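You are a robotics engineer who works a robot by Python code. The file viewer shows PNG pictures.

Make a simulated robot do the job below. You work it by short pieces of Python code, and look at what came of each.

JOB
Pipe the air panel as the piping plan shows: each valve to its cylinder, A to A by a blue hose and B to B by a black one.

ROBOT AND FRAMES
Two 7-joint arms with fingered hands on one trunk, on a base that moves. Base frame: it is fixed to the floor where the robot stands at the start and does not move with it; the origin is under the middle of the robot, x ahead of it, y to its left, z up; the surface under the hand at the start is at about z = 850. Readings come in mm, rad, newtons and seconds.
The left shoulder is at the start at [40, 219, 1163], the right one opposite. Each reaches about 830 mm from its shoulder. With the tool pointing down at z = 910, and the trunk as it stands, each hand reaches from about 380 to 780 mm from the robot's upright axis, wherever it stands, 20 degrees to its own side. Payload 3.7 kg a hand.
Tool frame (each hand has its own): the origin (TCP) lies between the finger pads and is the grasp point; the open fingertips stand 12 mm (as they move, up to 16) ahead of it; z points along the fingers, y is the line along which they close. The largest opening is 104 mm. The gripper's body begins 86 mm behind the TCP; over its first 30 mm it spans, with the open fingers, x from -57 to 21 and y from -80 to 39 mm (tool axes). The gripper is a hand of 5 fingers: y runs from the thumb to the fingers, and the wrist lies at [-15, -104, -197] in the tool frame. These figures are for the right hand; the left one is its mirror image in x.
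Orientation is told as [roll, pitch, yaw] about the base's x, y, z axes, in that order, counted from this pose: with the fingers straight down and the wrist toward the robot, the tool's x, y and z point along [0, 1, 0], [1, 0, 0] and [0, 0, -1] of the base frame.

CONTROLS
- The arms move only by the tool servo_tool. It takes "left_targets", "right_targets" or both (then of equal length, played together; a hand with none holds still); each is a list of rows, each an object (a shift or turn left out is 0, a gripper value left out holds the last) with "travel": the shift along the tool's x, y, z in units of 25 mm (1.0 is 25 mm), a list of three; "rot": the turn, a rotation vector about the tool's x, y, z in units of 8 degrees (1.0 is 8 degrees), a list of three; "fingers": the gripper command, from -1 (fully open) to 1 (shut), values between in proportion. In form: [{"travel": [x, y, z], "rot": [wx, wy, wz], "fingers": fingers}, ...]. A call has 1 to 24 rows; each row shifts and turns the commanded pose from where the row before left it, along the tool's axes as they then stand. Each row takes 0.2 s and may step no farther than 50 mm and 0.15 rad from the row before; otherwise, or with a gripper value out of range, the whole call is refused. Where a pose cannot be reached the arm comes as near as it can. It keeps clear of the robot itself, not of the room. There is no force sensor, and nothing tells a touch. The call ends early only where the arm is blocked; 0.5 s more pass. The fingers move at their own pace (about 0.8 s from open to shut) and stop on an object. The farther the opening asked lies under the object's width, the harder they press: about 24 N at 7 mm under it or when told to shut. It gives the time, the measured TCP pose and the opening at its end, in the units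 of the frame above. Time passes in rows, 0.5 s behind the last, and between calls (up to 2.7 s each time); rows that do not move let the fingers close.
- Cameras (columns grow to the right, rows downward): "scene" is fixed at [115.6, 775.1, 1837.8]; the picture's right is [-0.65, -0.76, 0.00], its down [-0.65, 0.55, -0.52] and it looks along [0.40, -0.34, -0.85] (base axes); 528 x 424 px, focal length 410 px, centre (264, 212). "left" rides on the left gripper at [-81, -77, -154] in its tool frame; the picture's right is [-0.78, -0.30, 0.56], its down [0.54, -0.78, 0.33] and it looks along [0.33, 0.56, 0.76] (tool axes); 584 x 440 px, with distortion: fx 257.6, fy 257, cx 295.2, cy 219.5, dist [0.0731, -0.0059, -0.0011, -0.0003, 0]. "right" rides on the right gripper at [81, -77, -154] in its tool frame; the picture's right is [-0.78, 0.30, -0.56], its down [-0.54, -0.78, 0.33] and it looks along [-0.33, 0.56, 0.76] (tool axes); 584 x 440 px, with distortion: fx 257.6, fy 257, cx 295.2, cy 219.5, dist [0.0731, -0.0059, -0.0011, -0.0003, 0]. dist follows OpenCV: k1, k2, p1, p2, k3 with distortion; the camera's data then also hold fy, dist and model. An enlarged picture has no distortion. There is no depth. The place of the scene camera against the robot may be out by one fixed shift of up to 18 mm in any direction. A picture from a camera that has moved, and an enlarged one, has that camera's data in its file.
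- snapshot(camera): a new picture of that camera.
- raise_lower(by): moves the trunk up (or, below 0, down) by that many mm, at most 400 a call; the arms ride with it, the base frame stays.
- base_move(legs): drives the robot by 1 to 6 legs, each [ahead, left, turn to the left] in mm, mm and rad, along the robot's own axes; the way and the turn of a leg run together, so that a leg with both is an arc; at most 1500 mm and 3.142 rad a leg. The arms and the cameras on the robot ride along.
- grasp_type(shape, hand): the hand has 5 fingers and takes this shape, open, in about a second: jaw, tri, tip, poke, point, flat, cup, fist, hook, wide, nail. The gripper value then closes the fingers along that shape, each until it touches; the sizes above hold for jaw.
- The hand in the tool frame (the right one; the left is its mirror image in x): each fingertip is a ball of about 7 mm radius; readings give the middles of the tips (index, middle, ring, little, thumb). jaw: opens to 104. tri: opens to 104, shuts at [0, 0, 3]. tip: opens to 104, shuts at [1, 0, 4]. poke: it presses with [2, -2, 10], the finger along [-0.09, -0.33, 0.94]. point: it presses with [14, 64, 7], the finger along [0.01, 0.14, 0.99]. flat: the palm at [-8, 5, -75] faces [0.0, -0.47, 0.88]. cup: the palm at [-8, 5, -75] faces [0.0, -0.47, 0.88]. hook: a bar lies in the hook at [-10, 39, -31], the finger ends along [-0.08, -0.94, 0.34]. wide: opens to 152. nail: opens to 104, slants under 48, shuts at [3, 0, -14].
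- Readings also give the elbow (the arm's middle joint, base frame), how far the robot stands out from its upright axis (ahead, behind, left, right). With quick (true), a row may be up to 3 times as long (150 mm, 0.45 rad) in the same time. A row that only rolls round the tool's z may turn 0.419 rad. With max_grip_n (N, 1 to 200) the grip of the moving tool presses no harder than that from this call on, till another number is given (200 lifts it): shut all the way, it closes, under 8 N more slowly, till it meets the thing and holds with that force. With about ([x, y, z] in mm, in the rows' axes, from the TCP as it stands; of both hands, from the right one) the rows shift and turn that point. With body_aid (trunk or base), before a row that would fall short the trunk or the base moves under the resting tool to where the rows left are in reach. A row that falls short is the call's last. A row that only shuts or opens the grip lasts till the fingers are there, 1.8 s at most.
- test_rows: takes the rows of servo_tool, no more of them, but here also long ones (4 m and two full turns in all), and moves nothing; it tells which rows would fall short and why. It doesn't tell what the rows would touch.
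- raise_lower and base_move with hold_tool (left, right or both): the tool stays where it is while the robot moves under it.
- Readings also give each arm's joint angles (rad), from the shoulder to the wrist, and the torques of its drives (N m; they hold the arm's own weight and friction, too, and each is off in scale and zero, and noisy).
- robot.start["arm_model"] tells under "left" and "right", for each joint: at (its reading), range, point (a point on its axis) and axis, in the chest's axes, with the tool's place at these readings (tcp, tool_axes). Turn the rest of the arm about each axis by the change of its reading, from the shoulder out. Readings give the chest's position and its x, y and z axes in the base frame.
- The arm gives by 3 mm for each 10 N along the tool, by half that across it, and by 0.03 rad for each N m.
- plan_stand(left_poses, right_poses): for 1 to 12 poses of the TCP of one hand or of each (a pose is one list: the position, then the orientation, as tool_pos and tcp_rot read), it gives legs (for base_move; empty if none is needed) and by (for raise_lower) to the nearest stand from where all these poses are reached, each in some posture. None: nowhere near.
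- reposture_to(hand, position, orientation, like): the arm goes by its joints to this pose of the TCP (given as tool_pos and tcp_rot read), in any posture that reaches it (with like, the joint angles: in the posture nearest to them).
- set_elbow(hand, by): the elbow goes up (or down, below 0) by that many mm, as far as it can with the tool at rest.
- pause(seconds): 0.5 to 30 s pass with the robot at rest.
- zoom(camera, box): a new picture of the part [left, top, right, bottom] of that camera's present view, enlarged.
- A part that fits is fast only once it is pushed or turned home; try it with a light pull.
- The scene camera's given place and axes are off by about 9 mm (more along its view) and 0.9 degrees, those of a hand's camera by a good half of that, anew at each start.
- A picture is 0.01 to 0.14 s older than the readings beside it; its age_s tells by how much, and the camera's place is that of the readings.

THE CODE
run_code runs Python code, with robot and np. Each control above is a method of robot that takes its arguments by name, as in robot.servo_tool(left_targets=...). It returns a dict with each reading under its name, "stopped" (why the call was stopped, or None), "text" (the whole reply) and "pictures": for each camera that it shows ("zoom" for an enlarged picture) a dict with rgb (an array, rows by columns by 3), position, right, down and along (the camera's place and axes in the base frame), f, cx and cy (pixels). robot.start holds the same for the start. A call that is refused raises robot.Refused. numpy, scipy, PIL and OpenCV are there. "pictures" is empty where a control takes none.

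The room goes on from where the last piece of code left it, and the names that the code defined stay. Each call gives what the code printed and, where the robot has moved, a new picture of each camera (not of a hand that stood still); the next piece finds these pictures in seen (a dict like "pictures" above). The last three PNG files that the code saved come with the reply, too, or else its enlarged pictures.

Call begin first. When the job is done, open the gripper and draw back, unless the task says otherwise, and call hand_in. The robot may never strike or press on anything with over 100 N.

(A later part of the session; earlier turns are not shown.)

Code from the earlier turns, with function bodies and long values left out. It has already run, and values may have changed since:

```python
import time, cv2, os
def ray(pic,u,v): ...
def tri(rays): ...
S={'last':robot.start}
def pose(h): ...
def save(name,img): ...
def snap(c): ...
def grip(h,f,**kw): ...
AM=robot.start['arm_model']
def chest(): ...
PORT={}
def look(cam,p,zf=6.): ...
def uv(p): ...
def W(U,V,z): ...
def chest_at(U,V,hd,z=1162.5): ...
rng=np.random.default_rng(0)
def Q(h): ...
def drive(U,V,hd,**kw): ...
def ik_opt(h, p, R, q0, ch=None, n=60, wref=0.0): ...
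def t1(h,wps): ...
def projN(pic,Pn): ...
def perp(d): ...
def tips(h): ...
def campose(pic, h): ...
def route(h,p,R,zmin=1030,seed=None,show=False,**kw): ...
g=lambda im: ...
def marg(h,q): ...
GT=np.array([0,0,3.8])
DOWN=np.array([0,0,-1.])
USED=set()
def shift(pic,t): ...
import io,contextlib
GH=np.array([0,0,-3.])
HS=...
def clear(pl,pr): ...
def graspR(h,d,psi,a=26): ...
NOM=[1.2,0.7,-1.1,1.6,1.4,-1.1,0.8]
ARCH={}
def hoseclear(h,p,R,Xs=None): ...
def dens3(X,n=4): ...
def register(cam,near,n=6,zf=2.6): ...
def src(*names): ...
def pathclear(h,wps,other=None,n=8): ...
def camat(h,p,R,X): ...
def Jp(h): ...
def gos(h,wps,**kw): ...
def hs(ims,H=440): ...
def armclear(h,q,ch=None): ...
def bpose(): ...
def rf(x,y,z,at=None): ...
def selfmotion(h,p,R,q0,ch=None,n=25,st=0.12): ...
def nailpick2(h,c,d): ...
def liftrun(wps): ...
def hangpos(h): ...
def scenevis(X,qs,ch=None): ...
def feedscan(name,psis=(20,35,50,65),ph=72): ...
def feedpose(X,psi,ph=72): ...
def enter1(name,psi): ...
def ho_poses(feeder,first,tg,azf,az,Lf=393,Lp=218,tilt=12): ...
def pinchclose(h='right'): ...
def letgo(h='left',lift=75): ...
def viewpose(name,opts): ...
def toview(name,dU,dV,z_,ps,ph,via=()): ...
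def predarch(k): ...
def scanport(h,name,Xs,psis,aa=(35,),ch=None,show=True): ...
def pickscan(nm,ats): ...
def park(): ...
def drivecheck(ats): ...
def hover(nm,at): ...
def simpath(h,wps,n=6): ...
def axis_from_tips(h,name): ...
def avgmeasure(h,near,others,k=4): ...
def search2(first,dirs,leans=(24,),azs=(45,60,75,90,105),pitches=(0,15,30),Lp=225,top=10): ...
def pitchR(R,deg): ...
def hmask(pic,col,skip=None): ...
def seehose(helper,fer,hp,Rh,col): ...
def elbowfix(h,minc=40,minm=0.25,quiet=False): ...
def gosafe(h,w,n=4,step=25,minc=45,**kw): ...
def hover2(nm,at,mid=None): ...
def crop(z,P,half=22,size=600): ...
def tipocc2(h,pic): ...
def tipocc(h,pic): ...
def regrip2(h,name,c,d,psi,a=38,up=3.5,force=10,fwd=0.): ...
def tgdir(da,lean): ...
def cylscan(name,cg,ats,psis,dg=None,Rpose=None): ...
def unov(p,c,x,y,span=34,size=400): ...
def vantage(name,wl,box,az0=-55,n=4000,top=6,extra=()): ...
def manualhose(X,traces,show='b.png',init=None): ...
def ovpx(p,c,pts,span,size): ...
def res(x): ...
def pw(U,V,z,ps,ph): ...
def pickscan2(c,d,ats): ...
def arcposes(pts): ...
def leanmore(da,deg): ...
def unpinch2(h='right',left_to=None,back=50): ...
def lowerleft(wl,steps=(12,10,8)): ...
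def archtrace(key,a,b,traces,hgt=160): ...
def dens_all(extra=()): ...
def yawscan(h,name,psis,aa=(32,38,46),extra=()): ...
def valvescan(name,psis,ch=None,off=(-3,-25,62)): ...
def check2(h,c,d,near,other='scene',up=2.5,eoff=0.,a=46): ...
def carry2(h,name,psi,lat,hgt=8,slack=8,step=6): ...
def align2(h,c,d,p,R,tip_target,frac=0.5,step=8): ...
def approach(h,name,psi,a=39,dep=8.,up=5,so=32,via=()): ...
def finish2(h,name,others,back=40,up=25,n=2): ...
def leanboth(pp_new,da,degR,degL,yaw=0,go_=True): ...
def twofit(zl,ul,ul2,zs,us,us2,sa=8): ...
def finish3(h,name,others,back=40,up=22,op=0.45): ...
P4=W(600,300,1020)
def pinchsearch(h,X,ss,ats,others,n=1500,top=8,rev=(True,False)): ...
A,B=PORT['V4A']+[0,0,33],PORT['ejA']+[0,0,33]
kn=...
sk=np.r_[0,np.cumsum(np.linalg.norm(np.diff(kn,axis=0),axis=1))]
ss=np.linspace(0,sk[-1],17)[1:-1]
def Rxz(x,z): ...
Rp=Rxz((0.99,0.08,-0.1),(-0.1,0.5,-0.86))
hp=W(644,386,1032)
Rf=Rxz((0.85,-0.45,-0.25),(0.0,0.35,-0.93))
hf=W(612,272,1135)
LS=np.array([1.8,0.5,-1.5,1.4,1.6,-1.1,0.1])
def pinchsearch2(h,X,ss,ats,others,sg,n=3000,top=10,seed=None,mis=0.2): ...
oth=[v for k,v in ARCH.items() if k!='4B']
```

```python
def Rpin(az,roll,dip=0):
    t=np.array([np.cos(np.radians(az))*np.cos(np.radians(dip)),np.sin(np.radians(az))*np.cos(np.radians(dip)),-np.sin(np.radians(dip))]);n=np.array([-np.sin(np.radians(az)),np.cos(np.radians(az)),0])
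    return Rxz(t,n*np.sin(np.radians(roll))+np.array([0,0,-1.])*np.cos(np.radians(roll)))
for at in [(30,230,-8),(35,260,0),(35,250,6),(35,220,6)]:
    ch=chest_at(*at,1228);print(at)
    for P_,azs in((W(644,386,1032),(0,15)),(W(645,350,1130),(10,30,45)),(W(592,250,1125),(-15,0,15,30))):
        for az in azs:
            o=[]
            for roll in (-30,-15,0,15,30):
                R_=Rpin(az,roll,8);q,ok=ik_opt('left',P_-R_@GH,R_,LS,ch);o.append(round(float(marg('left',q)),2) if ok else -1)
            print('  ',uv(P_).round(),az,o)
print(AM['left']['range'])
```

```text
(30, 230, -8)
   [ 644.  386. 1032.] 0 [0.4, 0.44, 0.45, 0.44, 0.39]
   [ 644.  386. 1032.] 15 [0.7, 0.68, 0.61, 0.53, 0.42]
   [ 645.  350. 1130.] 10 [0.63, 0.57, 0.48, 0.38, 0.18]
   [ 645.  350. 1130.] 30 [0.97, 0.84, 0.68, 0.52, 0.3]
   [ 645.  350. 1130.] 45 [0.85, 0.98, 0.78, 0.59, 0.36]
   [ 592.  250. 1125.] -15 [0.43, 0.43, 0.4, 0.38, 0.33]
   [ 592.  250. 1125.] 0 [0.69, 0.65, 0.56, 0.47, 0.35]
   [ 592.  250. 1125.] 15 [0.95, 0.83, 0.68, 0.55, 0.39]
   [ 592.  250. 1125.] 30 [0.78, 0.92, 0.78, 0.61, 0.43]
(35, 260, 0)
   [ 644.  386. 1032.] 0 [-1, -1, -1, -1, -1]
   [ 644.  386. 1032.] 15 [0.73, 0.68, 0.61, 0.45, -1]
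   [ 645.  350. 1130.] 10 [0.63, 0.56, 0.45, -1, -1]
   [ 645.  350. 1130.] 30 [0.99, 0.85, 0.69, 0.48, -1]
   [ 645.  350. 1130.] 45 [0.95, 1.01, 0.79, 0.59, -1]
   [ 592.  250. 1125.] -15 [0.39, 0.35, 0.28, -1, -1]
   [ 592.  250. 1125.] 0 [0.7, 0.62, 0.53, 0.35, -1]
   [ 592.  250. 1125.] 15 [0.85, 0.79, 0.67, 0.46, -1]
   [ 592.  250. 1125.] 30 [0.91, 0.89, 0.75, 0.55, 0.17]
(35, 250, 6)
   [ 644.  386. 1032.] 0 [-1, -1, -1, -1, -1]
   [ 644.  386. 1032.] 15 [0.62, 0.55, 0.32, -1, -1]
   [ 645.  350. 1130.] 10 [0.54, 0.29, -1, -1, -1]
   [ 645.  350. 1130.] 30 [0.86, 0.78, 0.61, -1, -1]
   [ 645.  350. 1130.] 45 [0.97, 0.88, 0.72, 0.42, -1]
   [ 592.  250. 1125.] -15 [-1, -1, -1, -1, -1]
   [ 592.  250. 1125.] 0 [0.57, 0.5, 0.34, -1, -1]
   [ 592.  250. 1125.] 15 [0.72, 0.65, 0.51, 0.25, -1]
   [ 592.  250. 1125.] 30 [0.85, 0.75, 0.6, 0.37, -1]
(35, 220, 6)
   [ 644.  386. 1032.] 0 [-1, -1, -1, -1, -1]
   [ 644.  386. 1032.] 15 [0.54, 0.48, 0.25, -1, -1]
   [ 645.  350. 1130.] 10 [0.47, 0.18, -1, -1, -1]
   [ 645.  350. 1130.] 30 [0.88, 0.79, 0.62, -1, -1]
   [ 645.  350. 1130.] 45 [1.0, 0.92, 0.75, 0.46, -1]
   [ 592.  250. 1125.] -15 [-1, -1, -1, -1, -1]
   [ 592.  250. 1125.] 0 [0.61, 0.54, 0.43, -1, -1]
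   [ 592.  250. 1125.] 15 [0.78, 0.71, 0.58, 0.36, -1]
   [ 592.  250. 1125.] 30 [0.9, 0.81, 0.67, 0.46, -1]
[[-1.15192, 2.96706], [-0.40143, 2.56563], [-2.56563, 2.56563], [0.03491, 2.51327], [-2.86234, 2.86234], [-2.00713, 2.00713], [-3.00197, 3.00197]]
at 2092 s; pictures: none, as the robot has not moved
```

```python
import inspect
import types
out=[]
for k,v in list(globals().items()):
    if isinstance(v,types.FunctionType):
        try: out.append(k+str(inspect.signature(v)))
        except Exception as e: out.append(k)
print(len(out)); print('\n'.join(out))
```

```text
tions=None, jac_sparsity=None, max_nfev=None, verbose=0, args=(), kwargs=None, callback=None, workers=None)
rpy2R(r)
R2rpy(R)
ray(pic, u, v)
onz(pic, u, v, z)
tri(rays)
upd(r)
pose(h)
mkrows(p0, R_0, wps, step=40.0, rstep=0.13)
play(h, rows, **kw)
err(h, p, R)
go(h, p, R=None, step=40.0, rstep=0.13, via=(), quiet=False, **kw)
test(h, wps)
save(name, img)
snap(c)
zoom(c, box)
grip(h, f, **kw)
fk(h, q, pts=False)
chest()
ik(h, p, R, q0, ch=None, iters=60, margin=0.05)
proj(pic, p)
mark(pic, pts, s=1, col=(255, 0, 0))
find_hole(pic, p, search=14.0, d=7.0)
strip(pic)
survey(cam, names=None, bw=190, search=14.0, show=None)
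camR(pic)
fix(pic, cam, cal=None, extra=None)
bundle(obs, sv=(0.5, 1.5), sf=0.01)
_snap(c)
_zoom(c, box)
snapc(c)
zoomc(c, box)
fitcam(data, cam, prior=(10, 10, 10, 15, 15, 15, 0.01), sig=0.4)
look(cam, p, zf=6.0)
gridim(pic, s=1.5, step=50)
width(pic, u1, u2, p)
uv(p)
W(U, V, z)
ori(h, psi, phi, pitch=0)
chest_at(U, V, hd, z=1162.5)
iks(h, p, R, ch=None, n=25)
Q(h)
toolgrid(pic, h, s=2, plane='xz', rngx=range(-80, 141, 20), rngz=range(-220, 41, 20), off=0)
best_ik(h, p, R, ch, n=14, elb=1000)
base()
rel(a, l, z)
relori(h, psi, phi, pitch=0)
legs_to(U, V, hd)
drive(U, V, hd, **kw)
check(cam, names, zf=4)
wfk(h, q, ch=None)
ik_opt(h, p, R, q0, ch=None, n=60, wref=0.0)
jwps(h, q0, q1, n=8)
t1(h, wps)
hand_pts(h)
planpath(h, q0, q1, zmin=1030, n=10, umax=720, extra=None, ch=None)
map_coordinates(input, coordinates, output=None, order=3, mode='constant', cval=0.0, prefilter=True)
minimize(fun, x0, args=(), method=None, jac=None, hess=None, hessp=None, bounds=None, constraints=(), tol=None, callback=None, options=None)
projN(pic, Pn)
contour(o, c, d, D=None, occ=(), pin=True)
grads(pic, sig)
bil(im, q)
pscore(pic, c, d, sig, D=None, occ=(), pin=True, vis=None)
perp(d)
fitplug(pics, c, d, sp=3.0, sa=8.0, flat=False, occ=(), pin=True, n=150, prior=None, it=7)
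overlay(pics, c, d, name='o.png', span=34, size=400, pts=(), occ=(), pin=True, at=None, gam=0.65)
tips(h)
drawtips(pic, h, im=None)
pickR(h, d, a, tw=4.0)
campose(pic, h)
totool(pic, h, p, d=None)
rmove(h, dp, dR=None, step=40.0, rstep=0.13, about=None, hold=0, **kw)
occl(h, pic=None)
route(h, p, R, zmin=1030, seed=None, show=False, **kw)
g(im)
plug_from(pic, tip, back, sp=1.5, **kw)
tipocc(h, pic)
handview(h, at=None, zf=5)
marg(h, q)
repost(h, p, R, seed)
coarse(pic, c, d, rad=20.0, depths=(-24, -16, -8, 0, 8, 16, 24), occ=(), pin=True, flat=False, top=1)
hangfit(h, c, rad=6, depths=(-8, -4, 0, 4, 8))
inhand(h, guess=None, others=(), sp=1.5, sa=6, show=True, n=120)
rows2(wl, wr, step=25.0, rstep=0.08)
test2(wl, wr)
go2(wl, wr, step=25.0, rstep=0.08)
sweep(h, q0, q1)
airgrasp(h, c, psi, d=array([ 0.,  0., -1.]), a=26, close=True, up=2.5, eoff=0.0, force=13, first=55)
uprightR(h, psi)
plugpose(h, p_tip, psi)
shift(pic, t)
register(cam, near, n=6, zf=2.6)
measure(h, near, others=(), sp=1.2, sa=5, n=120, show=True, extra_pts=(), name='m.png')
align(h, c, d, p, R, tip_target, other=None, step=12)
toolnow(h, near)
tipnow(h, near)
centre(h, near, zz=1.5, tol=0.55, n=5)
depth(name, cams, h=None, show='d.png', rng_=(-12, 2), quiet=False)
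tn(h, near)
dens(pl, n=12)
curve3(pa, la, pb, lb)
segdist(q, Pl)
fithose(a_, b_, views, N=16, init=None)
hoseR(h, tang)
spheres(h, p, R)
clear(pl, pr)
graspR(h, d, psi, a=26)
findplug(cams, c, d, rad=28, zf=3.5)
refit(h, c, d, rad=6, depths=(-6, -3, 0, 3, 6), sa=3)
fitpts(a_, b_, views, init)
side(cam, name, span=22, size=330, dz=8)
relax(h, quiet=False)
nailR(h, d, tilt=10)
tablefit(h, c, d, rad=10, zf=5)
GNh(h)
nail_down(h, z, c)
nail_close(h)
nailcheck(h, d, others=())
liftpath(pts)
axispath(h, P_, A_, q0=None, ch=None, wa=4.0)
showpath(h, qs, wp)
hangpos(h)
archinit(a_, b_, N=16, hgt=150, lean=array([0., 0., 0.]))
hoseclear(h, p, R, Xs=None)
dens3(X, n=4)
state(h, near)
pushin(h, name, first=6, follow=None, cam=None, maxdef=12.0, go_on=True)
ortho(pic, U0, V0, z, half, res=3.0)
ncc(a, b)
agree(U0, V0, z, half=10)
mosaic(z, U0, V0, half, res=2.0)
find_lm(pic, k, rad=5)
track(h, name, others, sp=1.2, sa=4, name_png=None, n=70)
pushhome(h, name, others, cmd, force=12, maxdef=11.5, steps=(3.5, 3.5, 3.5, 3.5, 3, 3, 2.5, 2.5))
release(h, defl, back=45, up=30, op=0.45)
minrot(a, b)
sideR(h, tang, azim)
src(*names)
bluepts(pic, X, w=25, col='blue')
drawX(pic, X, pts=None, k=1)
pathclear(h, wps, other=None, n=8)
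hosefit(a_, b_, X0, cams, col='blue', w=14, show='a.png')
gripview(h, at=array([ 0.,  0., -3.]), other=(), name='t.png')
hs(ims, H=440)
res(x)
closeon(h, c, d, force=9)
camat(h, p, R, X)
more(h, name, others, steps=(2.5, 2.5), goal=8.4)
tipsrel(h, name)
Jp(h)
force(h, tau0)
nudge(h, name, others, dU, dV, dz, tau0)
upright(h, name, others, gain=1.0)
portfit(name, cams, h=None, c0=None, d0=array([ 0.,  0., -1.]), dep=5.0, show='d.png')
regrip(h, name, c, d, psi, a=35, up=4.5, force=16)
hmask(pic, col, skip=None)
hosefit2(X0, cams, col='blue', Ltot=405, show='a.png', free_end=False, pics=None, quiet=False)
gos(h, wps, **kw)
carry(h, name, psi, hgt=7, slack=4, step=8)
sceneres(near, rad=130)
steer(h, name, others, tau0, steps, goal=8.2, gain=0.9, lim=2.0)
finish(h, name, others, tau0, back=45, up=30)
handover_search(feeder, first, second, lean=24, Lf=395, Lp=218, azs=(45, 60, 75, 90, 105), rolls=(0, 15, 30, 45, 60), top=8, dirv=None)
ho_poses(feeder, first, tg, azf, az, Lf=393, Lp=218, tilt=12)
hosewidth(z, X3, col='black')
pickfit(zl, ul, zs, us, ul2, us2, cams)
testgrasp(h, c, d, name, psis)
sight(h, p, R, X)
loosen(h, name, others, dep=6)
newarch(key, a, b, col, cams=('scene', 'right', 'left'), hgt=150, lean=array([0., 0., 0.]), show='a.png')
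tipw(V, z_)
nailpick(h, c, d, via=())
findhang(feeder, cams, col, rad=45)
lean_to(feeder, fer, wf, step=15)
seehose(helper, fer, hp, Rh, col)
topinch(helper, X, Rh, s=9.0)
pinchdepth(h, col)
letgo(h='left', lift=75)
unpinch(h, back=45)
enter(h, name, others)
seat(h, name, others, psi, a=35, up=4.5)
nailRrev(h, d, tilt=10)
armclear(h, q, ch=None)
bpose()
rf(x, y, z, at=None)
selfmotion(h, p, R, q0, ch=None, n=25, st=0.12)
nailpick2(h, c, d)
liftrun(wps)
scenevis(X, qs, ch=None)
feedscan(name, psis=(20, 35, 50, 65), ph=72)
feedpose(X, psi, ph=72)
enter1(name, psi)
pinchclose(h='right')
viewpose(name, opts)
toview(name, dU, dV, z_, ps, ph, via=())
predarch(k)
scanport(h, name, Xs, psis, aa=(35,), ch=None, show=True)
pickscan(nm, ats)
park()
drivecheck(ats)
hover(nm, at)
simpath(h, wps, n=6)
axis_from_tips(h, name)
avgmeasure(h, near, others, k=4)
search2(first, dirs, leans=(24,), azs=(45, 60, 75, 90, 105), pitches=(0, 15, 30), Lp=225, top=10)
pitchR(R, deg)
_hm(pic, col)
elbowfix(h, minc=40, minm=0.25, quiet=False)
gosafe(h, w, n=4, step=25, minc=45, **kw)
hover2(nm, at, mid=None)
valvescan(name, psis, ch=None, off=(-3, -25, 62))
crop(z, P, half=22, size=600)
f1(x, y)
f2(x, y)
tipocc2(h, pic)
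_tipocc0(h, pic)
regrip2(h, name, c, d, psi, a=38, up=3.5, force=10, fwd=0.0)
tgdir(da, lean)
manualhose(X, traces, show='b.png', init=None)
cylscan(name, cg, ats, psis, dg=None, Rpose=None)
unov(p, c, x, y, span=34, size=400)
vantage(name, wl, box, az0=-55, n=4000, top=6, extra=())
ovpx(p, c, pts, span, size)
pw(U, V, z, ps, ph)
pickscan2(c, d, ats)
arcposes(pts)
leanmore(da, deg)
unpinch2(h='right', left_to=None, back=50)
lowerleft(wl, steps=(12, 10, 8))
archtrace(key, a, b, traces, hgt=160)
dens_all(extra=())
yawscan(h, name, psis, aa=(32, 38, 46), extra=())
check2(h, c, d, near, other='scene', up=2.5, eoff=0.0, a=46)
carry2(h, name, psi, lat, hgt=8, slack=8, step=6)
align2(h, c, d, p, R, tip_target, frac=0.5, step=8)
approach(h, name, psi, a=39, dep=8.0, up=5, so=32, via=())
finish2(h, name, others, back=40, up=25, n=2)
leanboth(pp_new, da, degR, degL, yaw=0, go_=True)
twofit(zl, ul, ul2, zs, us, us2, sa=8)
finish3(h, name, others, back=40, up=22, op=0.45)
pinchsearch(h, X, ss, ats, others, n=1500, top=8, rev=(True, False))
Rxz(x, z)
pinchsearch2(h, X, ss, ats, others, sg, n=3000, top=10, seed=None, mis=0.2)
Rpin(az, roll, dip=0)
at 2092 s; pictures: none, as the robot has not moved
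```

```python
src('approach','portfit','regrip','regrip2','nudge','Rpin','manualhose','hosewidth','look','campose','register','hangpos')
print(GH,GT,LS)
print(uv(ARCH['4B']).round() if False else np.array([uv(x) for x in ARCH['4B']]).round())
z=snap('scene');save('s.png',z['rgb'])
z=look('scene',W(640,330,980),3);save('t.png',g(z['rgb']))
```

```text
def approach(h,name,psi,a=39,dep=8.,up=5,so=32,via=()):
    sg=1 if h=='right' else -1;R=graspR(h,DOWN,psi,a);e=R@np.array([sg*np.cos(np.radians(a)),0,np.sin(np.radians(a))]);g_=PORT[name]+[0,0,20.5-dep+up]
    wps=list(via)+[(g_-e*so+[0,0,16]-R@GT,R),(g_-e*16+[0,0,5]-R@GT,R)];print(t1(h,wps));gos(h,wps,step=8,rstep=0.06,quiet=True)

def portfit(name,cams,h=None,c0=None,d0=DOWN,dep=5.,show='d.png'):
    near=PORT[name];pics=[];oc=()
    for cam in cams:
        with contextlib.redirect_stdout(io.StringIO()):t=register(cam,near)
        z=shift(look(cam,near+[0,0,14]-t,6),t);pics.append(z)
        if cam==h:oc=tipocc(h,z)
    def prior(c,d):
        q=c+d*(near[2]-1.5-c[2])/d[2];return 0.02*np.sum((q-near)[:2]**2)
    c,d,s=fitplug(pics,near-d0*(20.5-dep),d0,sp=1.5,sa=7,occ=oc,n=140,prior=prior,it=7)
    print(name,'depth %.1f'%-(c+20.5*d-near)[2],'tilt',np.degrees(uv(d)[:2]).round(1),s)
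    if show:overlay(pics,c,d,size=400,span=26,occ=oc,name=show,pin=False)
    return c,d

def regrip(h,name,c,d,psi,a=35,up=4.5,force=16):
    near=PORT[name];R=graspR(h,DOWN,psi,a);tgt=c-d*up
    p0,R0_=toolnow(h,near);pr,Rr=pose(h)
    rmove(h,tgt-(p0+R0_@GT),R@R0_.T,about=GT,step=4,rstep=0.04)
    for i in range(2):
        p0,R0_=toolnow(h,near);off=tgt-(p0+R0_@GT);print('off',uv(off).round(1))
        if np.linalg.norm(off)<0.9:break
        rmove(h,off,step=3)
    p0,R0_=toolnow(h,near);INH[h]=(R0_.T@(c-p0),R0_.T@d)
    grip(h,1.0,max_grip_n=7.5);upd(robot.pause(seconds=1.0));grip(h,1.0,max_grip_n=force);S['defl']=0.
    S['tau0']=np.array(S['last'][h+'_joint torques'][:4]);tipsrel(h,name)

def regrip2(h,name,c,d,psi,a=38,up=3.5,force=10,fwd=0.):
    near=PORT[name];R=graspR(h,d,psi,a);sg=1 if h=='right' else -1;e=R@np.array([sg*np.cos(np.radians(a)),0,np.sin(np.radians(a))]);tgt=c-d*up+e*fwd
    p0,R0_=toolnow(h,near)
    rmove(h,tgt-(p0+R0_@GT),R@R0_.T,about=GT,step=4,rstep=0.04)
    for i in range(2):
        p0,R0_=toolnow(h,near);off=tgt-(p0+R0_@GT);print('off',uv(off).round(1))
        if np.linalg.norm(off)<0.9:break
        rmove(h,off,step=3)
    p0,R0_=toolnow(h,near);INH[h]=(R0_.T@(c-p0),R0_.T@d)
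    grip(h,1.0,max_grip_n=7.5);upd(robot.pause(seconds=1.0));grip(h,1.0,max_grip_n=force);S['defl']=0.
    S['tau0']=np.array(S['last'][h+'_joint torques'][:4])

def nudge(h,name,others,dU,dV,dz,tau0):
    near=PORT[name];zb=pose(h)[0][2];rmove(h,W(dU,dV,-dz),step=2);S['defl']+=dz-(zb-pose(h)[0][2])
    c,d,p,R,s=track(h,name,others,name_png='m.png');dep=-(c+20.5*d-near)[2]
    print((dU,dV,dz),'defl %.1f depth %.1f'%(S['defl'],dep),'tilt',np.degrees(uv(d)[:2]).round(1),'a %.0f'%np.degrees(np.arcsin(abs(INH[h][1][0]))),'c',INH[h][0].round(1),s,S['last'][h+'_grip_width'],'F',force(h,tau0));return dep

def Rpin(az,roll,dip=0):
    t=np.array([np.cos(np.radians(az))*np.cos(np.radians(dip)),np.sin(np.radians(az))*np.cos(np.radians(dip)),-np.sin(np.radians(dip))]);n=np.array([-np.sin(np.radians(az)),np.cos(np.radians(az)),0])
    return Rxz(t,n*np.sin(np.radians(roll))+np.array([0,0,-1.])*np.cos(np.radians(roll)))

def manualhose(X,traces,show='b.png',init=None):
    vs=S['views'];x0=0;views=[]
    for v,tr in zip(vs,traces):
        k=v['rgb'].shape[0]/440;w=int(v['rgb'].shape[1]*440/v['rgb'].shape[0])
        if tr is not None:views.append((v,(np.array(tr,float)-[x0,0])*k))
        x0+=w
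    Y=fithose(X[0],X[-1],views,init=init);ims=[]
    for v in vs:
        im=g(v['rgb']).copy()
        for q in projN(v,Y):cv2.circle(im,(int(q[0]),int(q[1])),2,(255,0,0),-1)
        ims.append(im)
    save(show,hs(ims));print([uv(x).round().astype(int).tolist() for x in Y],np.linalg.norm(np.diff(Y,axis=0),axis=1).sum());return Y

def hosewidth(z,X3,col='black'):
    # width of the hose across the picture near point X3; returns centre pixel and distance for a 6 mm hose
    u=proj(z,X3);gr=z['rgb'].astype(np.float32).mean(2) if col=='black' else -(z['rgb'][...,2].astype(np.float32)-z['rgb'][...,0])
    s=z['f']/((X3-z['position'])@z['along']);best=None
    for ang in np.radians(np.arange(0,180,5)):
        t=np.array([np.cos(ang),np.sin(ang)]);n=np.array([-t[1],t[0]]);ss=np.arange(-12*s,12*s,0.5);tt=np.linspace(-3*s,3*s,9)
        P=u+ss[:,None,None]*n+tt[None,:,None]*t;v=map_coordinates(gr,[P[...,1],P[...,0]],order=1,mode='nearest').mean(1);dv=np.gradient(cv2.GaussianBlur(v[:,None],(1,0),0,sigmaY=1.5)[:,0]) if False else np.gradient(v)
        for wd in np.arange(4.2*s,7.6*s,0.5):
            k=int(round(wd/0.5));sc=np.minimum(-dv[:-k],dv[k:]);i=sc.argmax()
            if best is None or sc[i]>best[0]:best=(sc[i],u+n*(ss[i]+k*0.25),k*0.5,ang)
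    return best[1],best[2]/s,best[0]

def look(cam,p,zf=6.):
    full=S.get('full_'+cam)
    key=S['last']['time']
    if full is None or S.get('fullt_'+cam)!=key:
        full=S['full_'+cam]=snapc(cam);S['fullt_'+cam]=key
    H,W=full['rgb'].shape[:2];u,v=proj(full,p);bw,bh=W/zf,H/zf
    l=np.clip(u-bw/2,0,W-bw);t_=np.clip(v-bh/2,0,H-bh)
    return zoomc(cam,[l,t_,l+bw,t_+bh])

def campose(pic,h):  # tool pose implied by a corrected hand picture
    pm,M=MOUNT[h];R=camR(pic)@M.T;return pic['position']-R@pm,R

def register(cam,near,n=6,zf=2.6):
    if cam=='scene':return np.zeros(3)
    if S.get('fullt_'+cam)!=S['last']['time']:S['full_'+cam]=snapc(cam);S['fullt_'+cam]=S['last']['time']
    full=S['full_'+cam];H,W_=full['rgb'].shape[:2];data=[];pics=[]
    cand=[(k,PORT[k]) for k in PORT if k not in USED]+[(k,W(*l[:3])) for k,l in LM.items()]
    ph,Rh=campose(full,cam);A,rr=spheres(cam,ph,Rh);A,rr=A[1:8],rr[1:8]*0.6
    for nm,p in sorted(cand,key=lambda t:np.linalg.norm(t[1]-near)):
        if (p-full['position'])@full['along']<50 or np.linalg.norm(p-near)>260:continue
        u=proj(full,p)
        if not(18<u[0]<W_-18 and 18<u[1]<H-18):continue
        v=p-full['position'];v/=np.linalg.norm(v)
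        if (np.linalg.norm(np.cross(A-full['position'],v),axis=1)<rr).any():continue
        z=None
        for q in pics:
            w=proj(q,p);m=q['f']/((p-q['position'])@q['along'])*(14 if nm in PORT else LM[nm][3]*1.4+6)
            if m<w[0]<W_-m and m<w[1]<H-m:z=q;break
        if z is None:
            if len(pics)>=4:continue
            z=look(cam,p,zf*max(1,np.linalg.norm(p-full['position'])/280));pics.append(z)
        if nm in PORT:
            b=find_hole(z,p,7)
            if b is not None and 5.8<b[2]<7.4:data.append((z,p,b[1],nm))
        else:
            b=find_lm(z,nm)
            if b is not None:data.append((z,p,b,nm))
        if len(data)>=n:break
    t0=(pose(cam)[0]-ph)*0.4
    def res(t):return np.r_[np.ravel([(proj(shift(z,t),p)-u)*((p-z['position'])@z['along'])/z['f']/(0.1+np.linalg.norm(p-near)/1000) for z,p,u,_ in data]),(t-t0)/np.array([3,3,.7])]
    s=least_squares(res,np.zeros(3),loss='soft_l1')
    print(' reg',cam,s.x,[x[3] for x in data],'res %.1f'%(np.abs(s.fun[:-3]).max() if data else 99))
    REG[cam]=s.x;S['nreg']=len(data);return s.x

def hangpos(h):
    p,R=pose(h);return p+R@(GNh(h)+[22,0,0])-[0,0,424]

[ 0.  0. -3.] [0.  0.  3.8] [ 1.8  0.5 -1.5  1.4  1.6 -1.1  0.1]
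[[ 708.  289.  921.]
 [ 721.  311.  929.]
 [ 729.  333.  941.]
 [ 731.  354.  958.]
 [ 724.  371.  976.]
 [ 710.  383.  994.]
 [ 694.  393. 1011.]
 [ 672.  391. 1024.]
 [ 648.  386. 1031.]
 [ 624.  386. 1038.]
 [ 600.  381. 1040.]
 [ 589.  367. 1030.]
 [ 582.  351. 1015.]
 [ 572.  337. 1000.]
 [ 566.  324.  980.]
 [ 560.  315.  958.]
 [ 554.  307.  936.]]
at 2092 s; pictures: s.png, t.png
```

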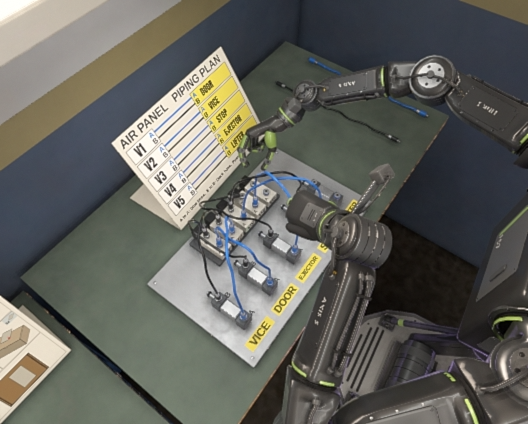

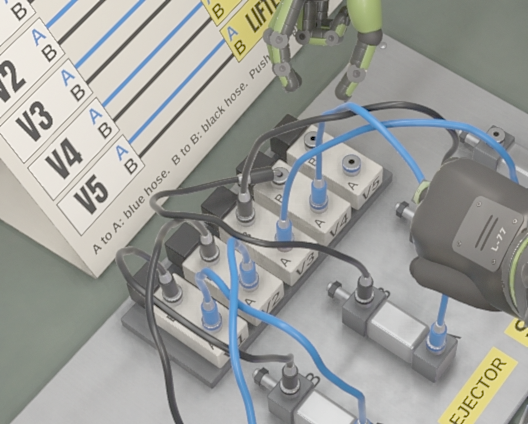

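```python
drivecheck([(20,230,3),(35,260,0)])
ch=chest_at(35,260,0,S['last']['chest position'][2])
q,ok=ik_opt('right',*pose('right'),Q('right'),ch);print(q.round(2),ok,marg('right',q),armclear('right',q,ch))
X=ARCH['4B'];hp=W(642,386,1032)
oth=[ARCH[k] for k in ARCH if k!='4B']
for az in(0,10,15,25):
  for roll in (0,15,30):
    R=Rpin(az,roll);p=hp-R@GH;q,ok=ik_opt('left',p,R,LS,ch)
    print(az,roll,ok,round(marg('left',q),2),hoseclear('left',p,R,oth),armclear('left',q,ch))
print(Q('left').round(2),HS)
```

```text
(20, 230, 3) [('left', [435.0, 330.0, 1173.0], 'minV', 305, 'arm', 234, 'hand', 106), ('right', [690.0, 180.0, 978.0], 'minV', -144, 'arm', 157, 'hand', 67)]
(35, 260, 0) [('left', [455.0, 338.0, 1173.0], 'minV', 318, 'arm', 218, 'hand', 94), ('right', [702.0, 175.0, 978.0], 'minV', -133, 'arm', 159, 'hand', 77)]
[ 1.55  0.32 -2.14  0.7  -0.1   0.75  2.68] True 0.31891083171773227 ([250, 152], [379, -46, 1209])
0 0 True 0.58 [  5  23  18  44  29  -5 -14  22  49  86  67  77] ([146, 78], [376, 572, 1206])
0 15 True 0.55 [  4  24  23  46  40  -2   3  39  65 104  87  98] ([142, 88], [384, 544, 1232])
0 30 True 0.49 [  4  25  24  29  34   7  21  54  84 121 107 122] ([135, 98], [390, 500, 1249])
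10 0 True 0.67 [  5  25  15  46  26   1 -17  19  46  81  67  75] ([152, 77], [366, 596, 1192])
10 15 True 0.6 [  4  27  19  46  37   2   3  37  63 101  90 100] ([149, 87], [381, 558, 1228])
10 30 True 0.5 [  4  28  20  29  40   9  22  53  83 120 116 127] ([133, 96], [390, 501, 1246])
15 0 True 0.73 [  5  26  13  47  25   3 -16  18  44  79  67  75] ([159, 76], [362, 606, 1191])
15 15 True 0.64 [  4  28  17  47  35   4   4  37  63 100  92 101] ([153, 88], [379, 565, 1228])
15 30 True 0.51 [  4  27  18  30  43  10  22  52  82 120 120 130] ([133, 96], [390, 502, 1247])
25 0 True 0.81 [  5  25   9  45  22   0 -10  16  41  75  69  78] ([168, 74], [354, 621, 1184])
25 15 True 0.67 [  4  25  13  50  32   6   6  35  62  98  99 105] ([159, 87], [376, 575, 1223])
25 30 True 0.52 [  4  23  14  35  39  12  23  49  81 119 112 134] ([135, 97], [389, 504, 1247])
[ 1.34  0.82 -0.86  2.25  1.23 -1.48  1.46] [[   0.    0.    0.   16.]
 [   0.   22.  -25.   16.]
 [ -25.   20.  -45.   30.]
 [   0.   30.  -70.   24.]
 [ -25.   10.  -85.   38.]
 [   0.  -35.  -30.   16.]
 [   0.  -52.  -65.   26.]
 [ -15.  -30. -110.   42.]
 [ -15.  -65. -145.   42.]
 [ -15. -104. -197.   58.]
 [  87.  -84. -165.   30.]
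 [  45.  -80. -160.   14.]]
at 2092 s; pictures: none, as the robot has not moved
```

```python
drive(35,260,0)
print(uv(pose('right')[0]),uv(pose('left')[0]))
Rh=Rpin(14,22);hp=W(640,386,1033)
ph=hp-Rh@GH-Rh[:,2]*70
wp=route('left',ph,Rh,zmin=1090,seed=LS,show=True)
if wp: print(pathclear('left',wp))
```

```text
base [ 36.19 263.78] 0.3 None
[710.83 183.56 972.6 ] [ 463.2   346.46 1169.7 ]
[ 1.75  0.16 -1.62  0.67  1.89 -1.51 -0.81] every row is in reach
   [ 1.38  0.76 -0.93  2.09  1.3  -1.49  1.23] [ 482.  339. 1157.] [-24.   3.  -8.]
   [ 1.43  0.69 -1.01  1.93  1.37 -1.49  1.01] [ 500.  335. 1144.] [-19.   6. -16.]
   [ 1.47  0.63 -1.08  1.78  1.43 -1.49  0.78] [ 517.  332. 1131.] [-15.  10. -24.]
   [ 1.52  0.56 -1.16  1.62  1.5  -1.49  0.55] [ 534.  331. 1120.] [-12.  13. -33.]
   [ 1.56  0.49 -1.23  1.46  1.56 -1.5   0.33] [ 552.  331. 1111.] [-10.  15. -41.]
   [ 1.61  0.43 -1.31  1.3   1.63 -1.5   0.1 ] [ 570.  334. 1104.] [ -8.  17. -48.]
   [ 1.65  0.36 -1.38  1.14  1.69 -1.5  -0.13] [ 588.  337. 1101.] [ -6.  19. -56.]
   [ 1.69  0.29 -1.46  0.99  1.76 -1.5  -0.36] [ 608.  343. 1099.] [ -4.  20. -63.]
   [ 1.73  0.23 -1.54  0.83  1.82 -1.51 -0.58] [ 628.  351. 1099.] [ -2.  21. -70.]
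   [ 1.75  0.16 -1.62  0.67  1.89 -1.51 -0.81] [ 646.  362. 1095.] [  0.  22. -76.]
[(223, 82), (203, 75), (180, 60), (161, 50), (146, 44), (136, 40), (131, 40), (129, 41), (129, 48), (132, 47)]
at 2093 s; pictures: scene, right, left
```

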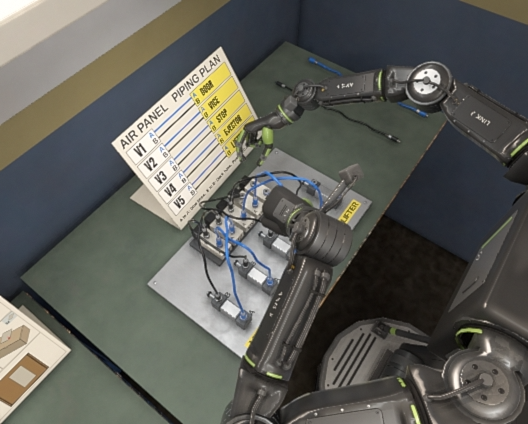

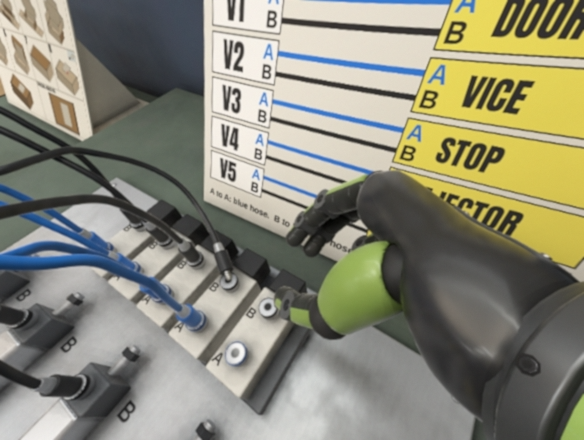

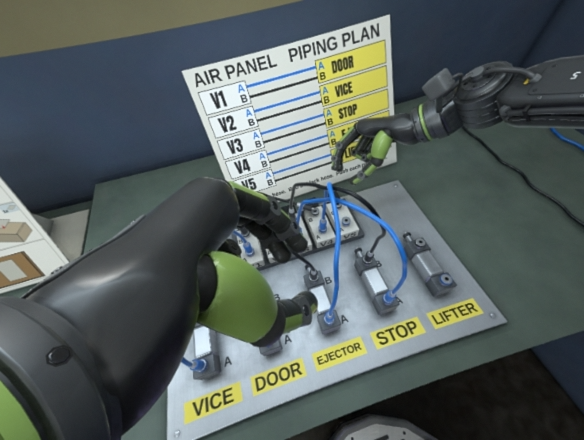

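```python
gos('left',wp,step=25,rstep=0.1)
grip('left',0.55,max_grip_n=8)
print(Q('left').round(2),armclear('left',Q('left')),S['last']['left_grip_width'])
for w in [pw(690,170,1060,40,42),pw(680,170,1070,50,45),pw(690,190,1060,45,50)]:
    print(t1('right',[w]),pathclear('right',[w]),camat('right',*w,hp))
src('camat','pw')
```

```text
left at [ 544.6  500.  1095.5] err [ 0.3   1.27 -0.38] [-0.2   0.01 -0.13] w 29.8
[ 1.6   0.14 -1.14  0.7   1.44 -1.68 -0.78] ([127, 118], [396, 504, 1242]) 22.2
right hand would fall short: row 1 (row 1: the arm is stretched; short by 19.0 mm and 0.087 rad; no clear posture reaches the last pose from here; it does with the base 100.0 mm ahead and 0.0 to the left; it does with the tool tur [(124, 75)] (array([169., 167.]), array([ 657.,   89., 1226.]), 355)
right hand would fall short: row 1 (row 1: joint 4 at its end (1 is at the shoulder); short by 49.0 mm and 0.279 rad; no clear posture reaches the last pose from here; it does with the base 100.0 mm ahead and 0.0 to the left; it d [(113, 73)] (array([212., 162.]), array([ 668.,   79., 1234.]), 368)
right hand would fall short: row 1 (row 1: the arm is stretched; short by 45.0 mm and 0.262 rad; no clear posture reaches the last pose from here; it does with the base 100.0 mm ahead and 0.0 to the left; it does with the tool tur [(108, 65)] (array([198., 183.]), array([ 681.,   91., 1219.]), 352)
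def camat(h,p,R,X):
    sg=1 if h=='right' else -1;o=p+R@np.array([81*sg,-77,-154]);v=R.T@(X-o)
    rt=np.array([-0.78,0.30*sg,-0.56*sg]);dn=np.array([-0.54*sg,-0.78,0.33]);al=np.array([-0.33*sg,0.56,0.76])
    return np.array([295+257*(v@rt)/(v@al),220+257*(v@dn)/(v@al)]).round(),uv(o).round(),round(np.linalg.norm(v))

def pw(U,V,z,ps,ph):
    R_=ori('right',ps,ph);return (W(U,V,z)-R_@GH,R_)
at 2100 s; pictures: scene, left
```

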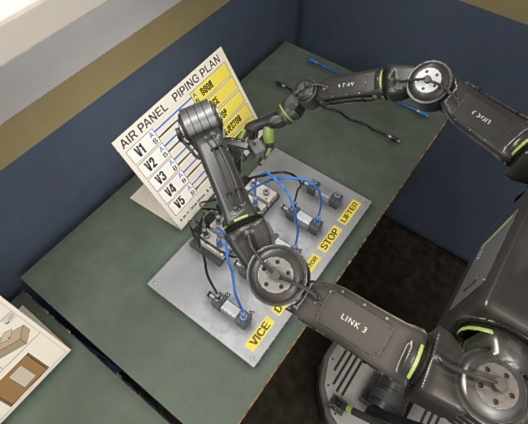

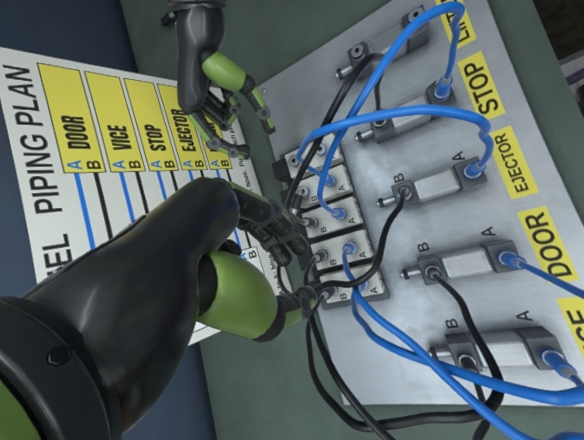

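```python
ch=chest();res_=[]
for U in (560,600,640):
  for V in (140,180):
    for z_ in (1010,1050):
      for ps in (20,35,50):
        for ph_ in (42,55,68):
          w=pw(U,V,z_,ps,ph_);px,o,dist=camat('right',*w,hp)
          if not(40<px[0]<330 and 40<px[1]<300):continue
          hc=hoseclear('right',*w).min()
          if hc<25:continue
          q,ok=ik_opt('right',*w,Q('right'),ch,n=25)
          if ok and marg('right',q)>0.3:res_.append((dist,(U,V,z_,ps,ph_),px.tolist(),o.tolist(),int(hc),round(marg('right',q),2),clear(pose('left'),w)[0]))
res_.sort()
for r in res_[:25]:print(r)
z=look('left',hp,3);save('t.png',g(z['rgb']))
```

```text
(320, (640, 180, 1010, 35, 42), [178.0, 124.0], [600.0, 102.0, 1176.0], 51, np.float64(0.37), 127)
(325, (640, 180, 1010, 50, 42), [224.0, 107.0], [622.0, 95.0, 1176.0], 50, np.float64(0.36), 117)
(328, (600, 180, 1010, 35, 42), [211.0, 109.0], [560.0, 102.0, 1176.0], 33, np.float64(0.35), 124)
(330, (600, 180, 1010, 50, 42), [258.0, 97.0], [582.0, 95.0, 1176.0], 33, np.float64(0.46), 113)
(335, (640, 180, 1010, 20, 55), [154.0, 182.0], [594.0, 81.0, 1163.0], 50, np.float64(0.39), 147)
(340, (640, 180, 1010, 35, 55), [192.0, 153.0], [621.0, 73.0, 1163.0], 51, np.float64(0.41), 141)
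(340, (640, 180, 1050, 35, 42), [193.0, 154.0], [600.0, 102.0, 1216.0], 52, np.float64(0.34), 111)
(342, (600, 180, 1010, 20, 55), [181.0, 159.0], [554.0, 81.0, 1163.0], 33, np.float64(0.4), 149)
(342, (600, 180, 1010, 50, 55), [260.0, 116.0], [610.0, 71.0, 1163.0], 33, np.float64(0.45), 125)
(344, (600, 180, 1010, 35, 55), [220.0, 135.0], [581.0, 73.0, 1163.0], 33, np.float64(0.41), 137)
(345, (640, 180, 1050, 50, 42), [235.0, 137.0], [622.0, 95.0, 1216.0], 53, np.float64(0.45), 99)
(347, (600, 180, 1050, 35, 42), [223.0, 140.0], [560.0, 102.0, 1216.0], 31, np.float64(0.32), 108)
(349, (600, 180, 1050, 50, 42), [265.0, 128.0], [582.0, 95.0, 1216.0], 31, np.float64(0.43), 95)
(352, (640, 180, 1050, 20, 55), [177.0, 205.0], [594.0, 81.0, 1203.0], 52, np.float64(0.34), 122)
(354, (640, 180, 1010, 20, 68), [179.0, 207.0], [605.0, 51.0, 1142.0], 50, np.float64(0.44), 149)
(356, (640, 140, 1010, 35, 42), [165.0, 111.0], [600.0, 62.0, 1176.0], 86, np.float64(0.39), 162)
(357, (640, 180, 1010, 35, 68), [209.0, 177.0], [640.0, 46.0, 1142.0], 50, np.float64(0.37), 146)
(357, (640, 180, 1050, 35, 55), [211.0, 178.0], [621.0, 73.0, 1203.0], 52, np.float64(0.37), 116)
(359, (600, 180, 1010, 35, 68), [232.0, 157.0], [600.0, 46.0, 1142.0], 33, np.float64(0.43), 148)
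(359, (600, 180, 1050, 50, 55), [273.0, 143.0], [610.0, 71.0, 1203.0], 30, np.float64(0.43), 105)
(360, (600, 180, 1010, 20, 68), [200.0, 184.0], [565.0, 51.0, 1142.0], 33, np.float64(0.48), 154)
(360, (600, 180, 1050, 20, 55), [200.0, 184.0], [554.0, 81.0, 1203.0], 31, np.float64(0.32), 125)
(361, (600, 180, 1050, 35, 55), [235.0, 161.0], [581.0, 73.0, 1203.0], 31, np.float64(0.38), 119)
(363, (600, 140, 1010, 35, 42), [197.0, 97.0], [560.0, 62.0, 1176.0], 55, np.float64(0.39), 160)
(366, (600, 140, 1010, 50, 42), [248.0, 83.0], [582.0, 55.0, 1176.0], 55, np.float64(0.48), 147)
at 2100 s; pictures: t.png
```

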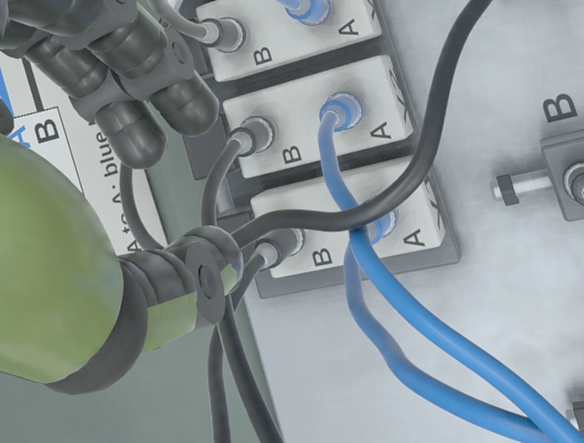

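```python
w=pw(650,180,1010,35,45);print(pathclear('right',[w]));gos('right',[w],step=20)
with contextlib.redirect_stdout(io.StringIO()):
    tl=register('left',W(620,340,911));tr=register('right',W(640,260,911))
print(tl,tr)
vs=[shift(look('left',hp,3),tl),shift(look('right',hp,4),tr)];S['views']=vs
ims=[]
for v in vs:
    im=g(v['rgb']).copy()
    for key,col in(('4B',(255,0,0)),('2A',(0,255,0)),('2B',(255,255,0))):
        for q in projN(v,ARCH[key]):cv2.circle(im,(int(q[0]),int(q[1])),2,col,-1)
    ims.append(im)
save('t.png',hs(ims))
```

```text
[(133, 51)]
right at [ 588.9  327.2 1008.5] err [ 0.26 -0.33 -0.62] [-0.39  0.07 -0.1 ] w 32.6
[-1.28 -1.17 -1.59] [ 1.81 -1.04 -0.37]
at 2102 s; pictures: scene, right, t.png
```

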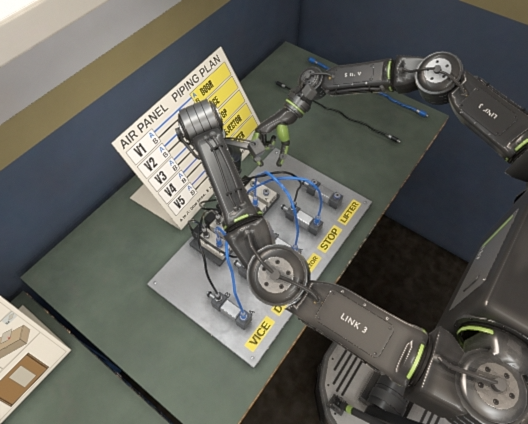

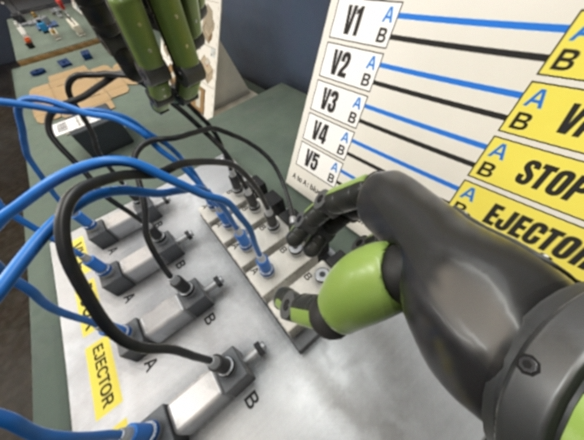

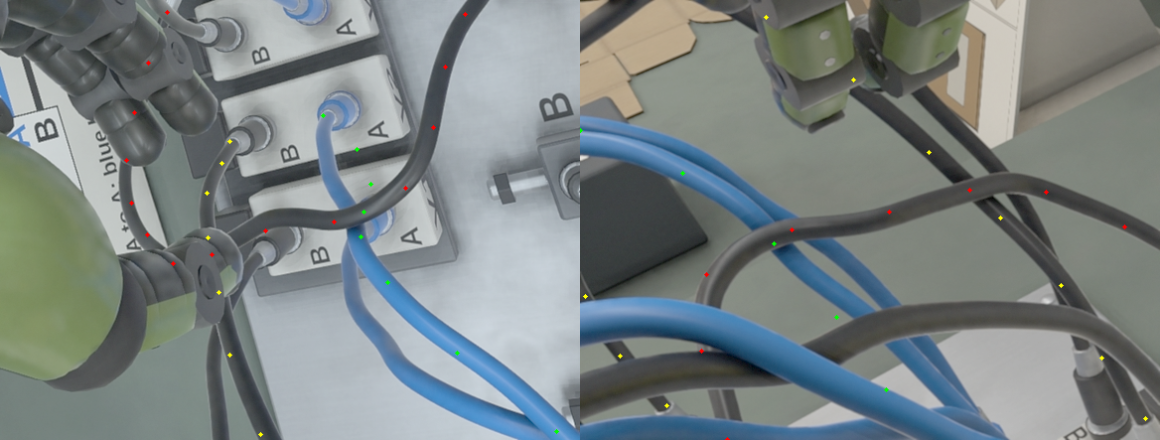

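```python
def epimatch(va,tra,vb,trb):
    trb=np.array(trb,float);T=np.vstack([trb[i]+(trb[i+1]-trb[i])*np.linspace(0,1,20,endpoint=False)[:,None] for i in range(len(trb)-1)]);o=[]
    for u in tra:
        ra=ray(va,*u);best=min(((tri([ra,ray(vb,*w_)])) for w_ in T),key=lambda t:np.sum(np.abs(t[1])));o.append(best[0]);print(u,uv(best[0]).round(1),np.round(best[1],1))
    return np.array(o)
k=vs[0]['rgb'].shape[0]/440;k2=vs[1]['rgb'].shape[0]/440;w0=int(vs[0]['rgb'].shape[1]*440/vs[0]['rgb'].shape[0]);print(k,k2,w0)
tra=np.array([(245,236),(265,224),(285,219),(310,220),(335,221),(360,217),(385,205),(410,182),(428,145)])*k
trb=(np.array([(708,300),(715,275),(740,250),(770,235),(800,227),(840,221),(889,210),(930,198),(969,187),(1010,182),(1050,191),(1100,213),(1150,240)])-[w0,0])*k2
Y=epimatch(vs[0],tra,vs[1],trb)
print(tips('left'))
```

```text
1.0068181818181818 1.0068181818181818 580
[246.67 237.61] [ 656.   385.9 1030.2] [0. 0.]
[266.81 225.53] [ 646.9  383.1 1033.4] [0.1 0.1]
[286.94 220.49] [ 639.3  382.6 1035.6] [0.1 0.1]
[312.11 221.5 ] [ 631.2  384.3 1037.1] [0. 0.]
[337.28 222.51] [ 623.4  385.9 1038.7] [0. 0.]
[362.45 218.48] [ 615.7  386.1 1039.6] [0.1 0.1]
[387.62 206.4 ] [ 607.5  384.3 1039.4] [0.1 0.1]
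[412.8  183.24] [ 599.2  379.9 1036.9] [0. 0.]
[430.92 145.99] [ 594.2  371.2 1038.4] [3.2 3.2]
[[ 543.85  481.67 1084.67]
 [ 560.19  489.69 1084.04]
 [ 573.67  499.15 1149.13]
 [ 584.17  503.18 1155.89]
 [ 535.75  517.52 1100.49]]
at 2102 s; pictures: none, as the robot has not moved
```

```python
hp=W(640,383,1035.5);Rh=Rpin(6,20,8);pg=hp-Rh@GH
oth=[ARCH[k] for k in ARCH if k!='4B']
print(hoseclear('left',pg,Rh,oth),t1('left',[(pg-Rh[:,2]*28,Rh),(pg,Rh)]))
gos('left',[(pg-Rh[:,2]*28,Rh)],step=12,rstep=0.06)
def twoview(hp,name='t.png',zl=4,zr=6):
    with contextlib.redirect_stdout(io.StringIO()):
        tl=register('left',W(620,340,911));tr=register('right',W(640,260,911))
    vs=[shift(look('left',hp,zl),tl),shift(look('right',hp,zr),tr)];S['views']=vs
    pc,Rc=campose(vs[0],'left');ims=[]
    for v in vs:
        im=g(v['rgb']).copy()
        for q in projN(v,np.array([pc+Rc@(GH+[x,0,0]) for x in(-20,-10,0,10,20)])):cv2.circle(im,(int(q[0]),int(q[1])),2,(255,0,0),-1)
        for q in projN(v,hp[None]):cv2.circle(im,(int(q[0]),int(q[1])),3,(0,255,0),-1)
        for q in projN(v,pc+np.array(S['last']['left_fingertips'])@Rc.T):cv2.circle(im,(int(q[0]),int(q[1])),3,(255,255,0),-1)
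        ims.append(im)
    save(name,hs(ims));print('hose in tool',(Rc.T@(hp-pc)).round(1),tl.round(1),tr.round(1));return pc,Rc
pc,Rc=twoview(hp)
```

```text
[  3  29  24  38  44   4  14  47  76 114 110 119] left hand would fall short: row 1 (row 1: the arm is stretched; short by 4.0 mm and 0.017 rad; another posture of the arm reaches the last pose; with body_aid the robot looks for a place from which the rows are in reach)
Traceback (most recent call last):
  File "code463", line 4, in <module>
    gos('left',[(pg-Rh[:,2]*28,Rh)],step=12,rstep=0.06)
    ~~~^^^^^^^^^^^^^^^^^^^^^^^^^^^^^^^^^^^^^^^^^^^^^^^^
  File "code186", line 3, in gos
    if 'every row' not in tx:raise RuntimeError(tx)
                             ^^^^^^^^^^^^^^^^^^^^^^
RuntimeError: left hand would fall short: row 1 (row 1: the arm is stretched; short by 4.0 mm and 0.017 rad; no clear posture reaches the last pose from here; it does with the base 100.0 mm ahead and 0.0 to the left; it does with the tool turne
at 2102 s; pictures: scene
```

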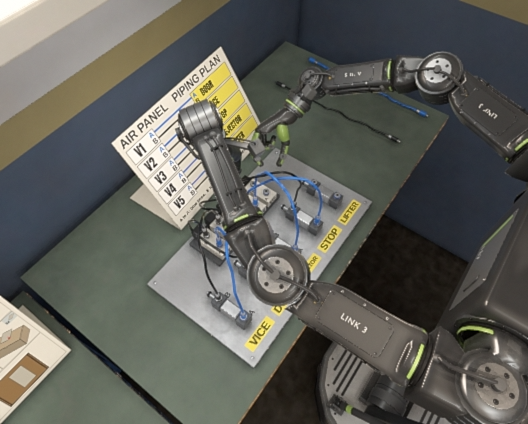

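```python
for az,roll,dip in[(10,20,2),(10,20,0),(14,20,0),(10,16,3),(12,18,-4)]:
    Rh=Rpin(az,roll,dip);pg=hp-Rh@GH;q,ok=ik_opt('left',pg,Rh,Q('left'))
    print(az,roll,dip,q.round(2),hoseclear('left',pg,Rh,oth)[:8],t1('left',[(pg-Rh[:,2]*28,Rh),(pg,Rh)])[:80])
```

```text
10 20 2 [ 1.62  0.26 -1.58  0.76  1.86 -1.45 -0.9 ] [ 4 30 24 39 43  7 14 46] every row is in reach
10 20 0 [ 1.63  0.29 -1.58  0.84  1.83 -1.41 -0.87] [ 4 29 25 39 44  8 14 47] every row is in reach
14 20 0 [ 1.6   0.3  -1.53  0.86  1.77 -1.42 -0.78] [ 4 30 23 39 43  9 15 46] every row is in reach
10 16 3 [ 1.61  0.29 -1.54  0.77  1.89 -1.44 -0.93] [ 4 29 23 44 41  5  9 42] every row is in reach
12 18 -4 [ 1.6   0.37 -1.52  0.99  1.73 -1.35 -0.77] [ 4 29 25 41 44  9 13 45] every row is in reach
at 2102 s; pictures: scene
```

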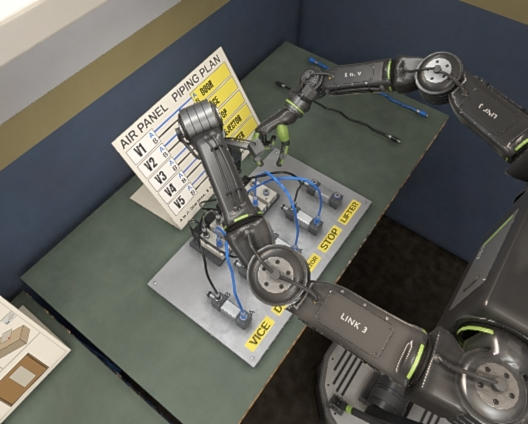

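```python
Rh=Rpin(10,20,1);pg=hp-Rh@GH
gos('left',[(pg-Rh[:,2]*28,Rh)],step=12,rstep=0.06)
def twoview(hp,name='t.png',zl=4,zr=6):
    with contextlib.redirect_stdout(io.StringIO()):
        tl=register('left',W(620,340,911));tr=register('right',W(640,260,911))
    vs=[shift(look('left',hp,zl),tl),shift(look('right',hp,zr),tr)];S['views']=vs
    pc,Rc=campose(vs[0],'left');ims=[]
    for v in vs:
        im=g(v['rgb']).copy()
        for q in projN(v,np.array([pc+Rc@(GH+[x,0,0]) for x in(-20,-10,0,10,20)])):cv2.circle(im,(int(q[0]),int(q[1])),2,(255,0,0),-1)
        for q in projN(v,hp[None]):cv2.circle(im,(int(q[0]),int(q[1])),3,(0,255,0),-1)
        for q in projN(v,pc+np.array(S['last']['left_fingertips'])@Rc.T):cv2.circle(im,(int(q[0]),int(q[1])),3,(255,255,0),-1)
        ims.append(im)
    save(name,hs(ims));print('hose in tool',(Rc.T@(hp-pc)).round(1),tl.round(1),tr.round(1));return pc,Rc
pc,Rc=twoview(hp);print(S['last']['left_fingertips'])
```

```text
left at [ 538.2  512.6 1059.2] err [-0.37  0.36 -0.21] [ 0.09 -0.34  0.03] w 21.8
hose in tool [ 2.2 -0.8 24.8] [-0.8 -1.8 -0.4] [ 1.9 -1.1 -0.3]
[[-9.2, 18.8, 4.0], [9.0, 19.4, 4.5], [25.5, -7.2, -54.9], [36.7, -8.6, -61.6], [0.1, -20.1, 2.8]]
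at 2103 s; pictures: scene, left, t.png
```

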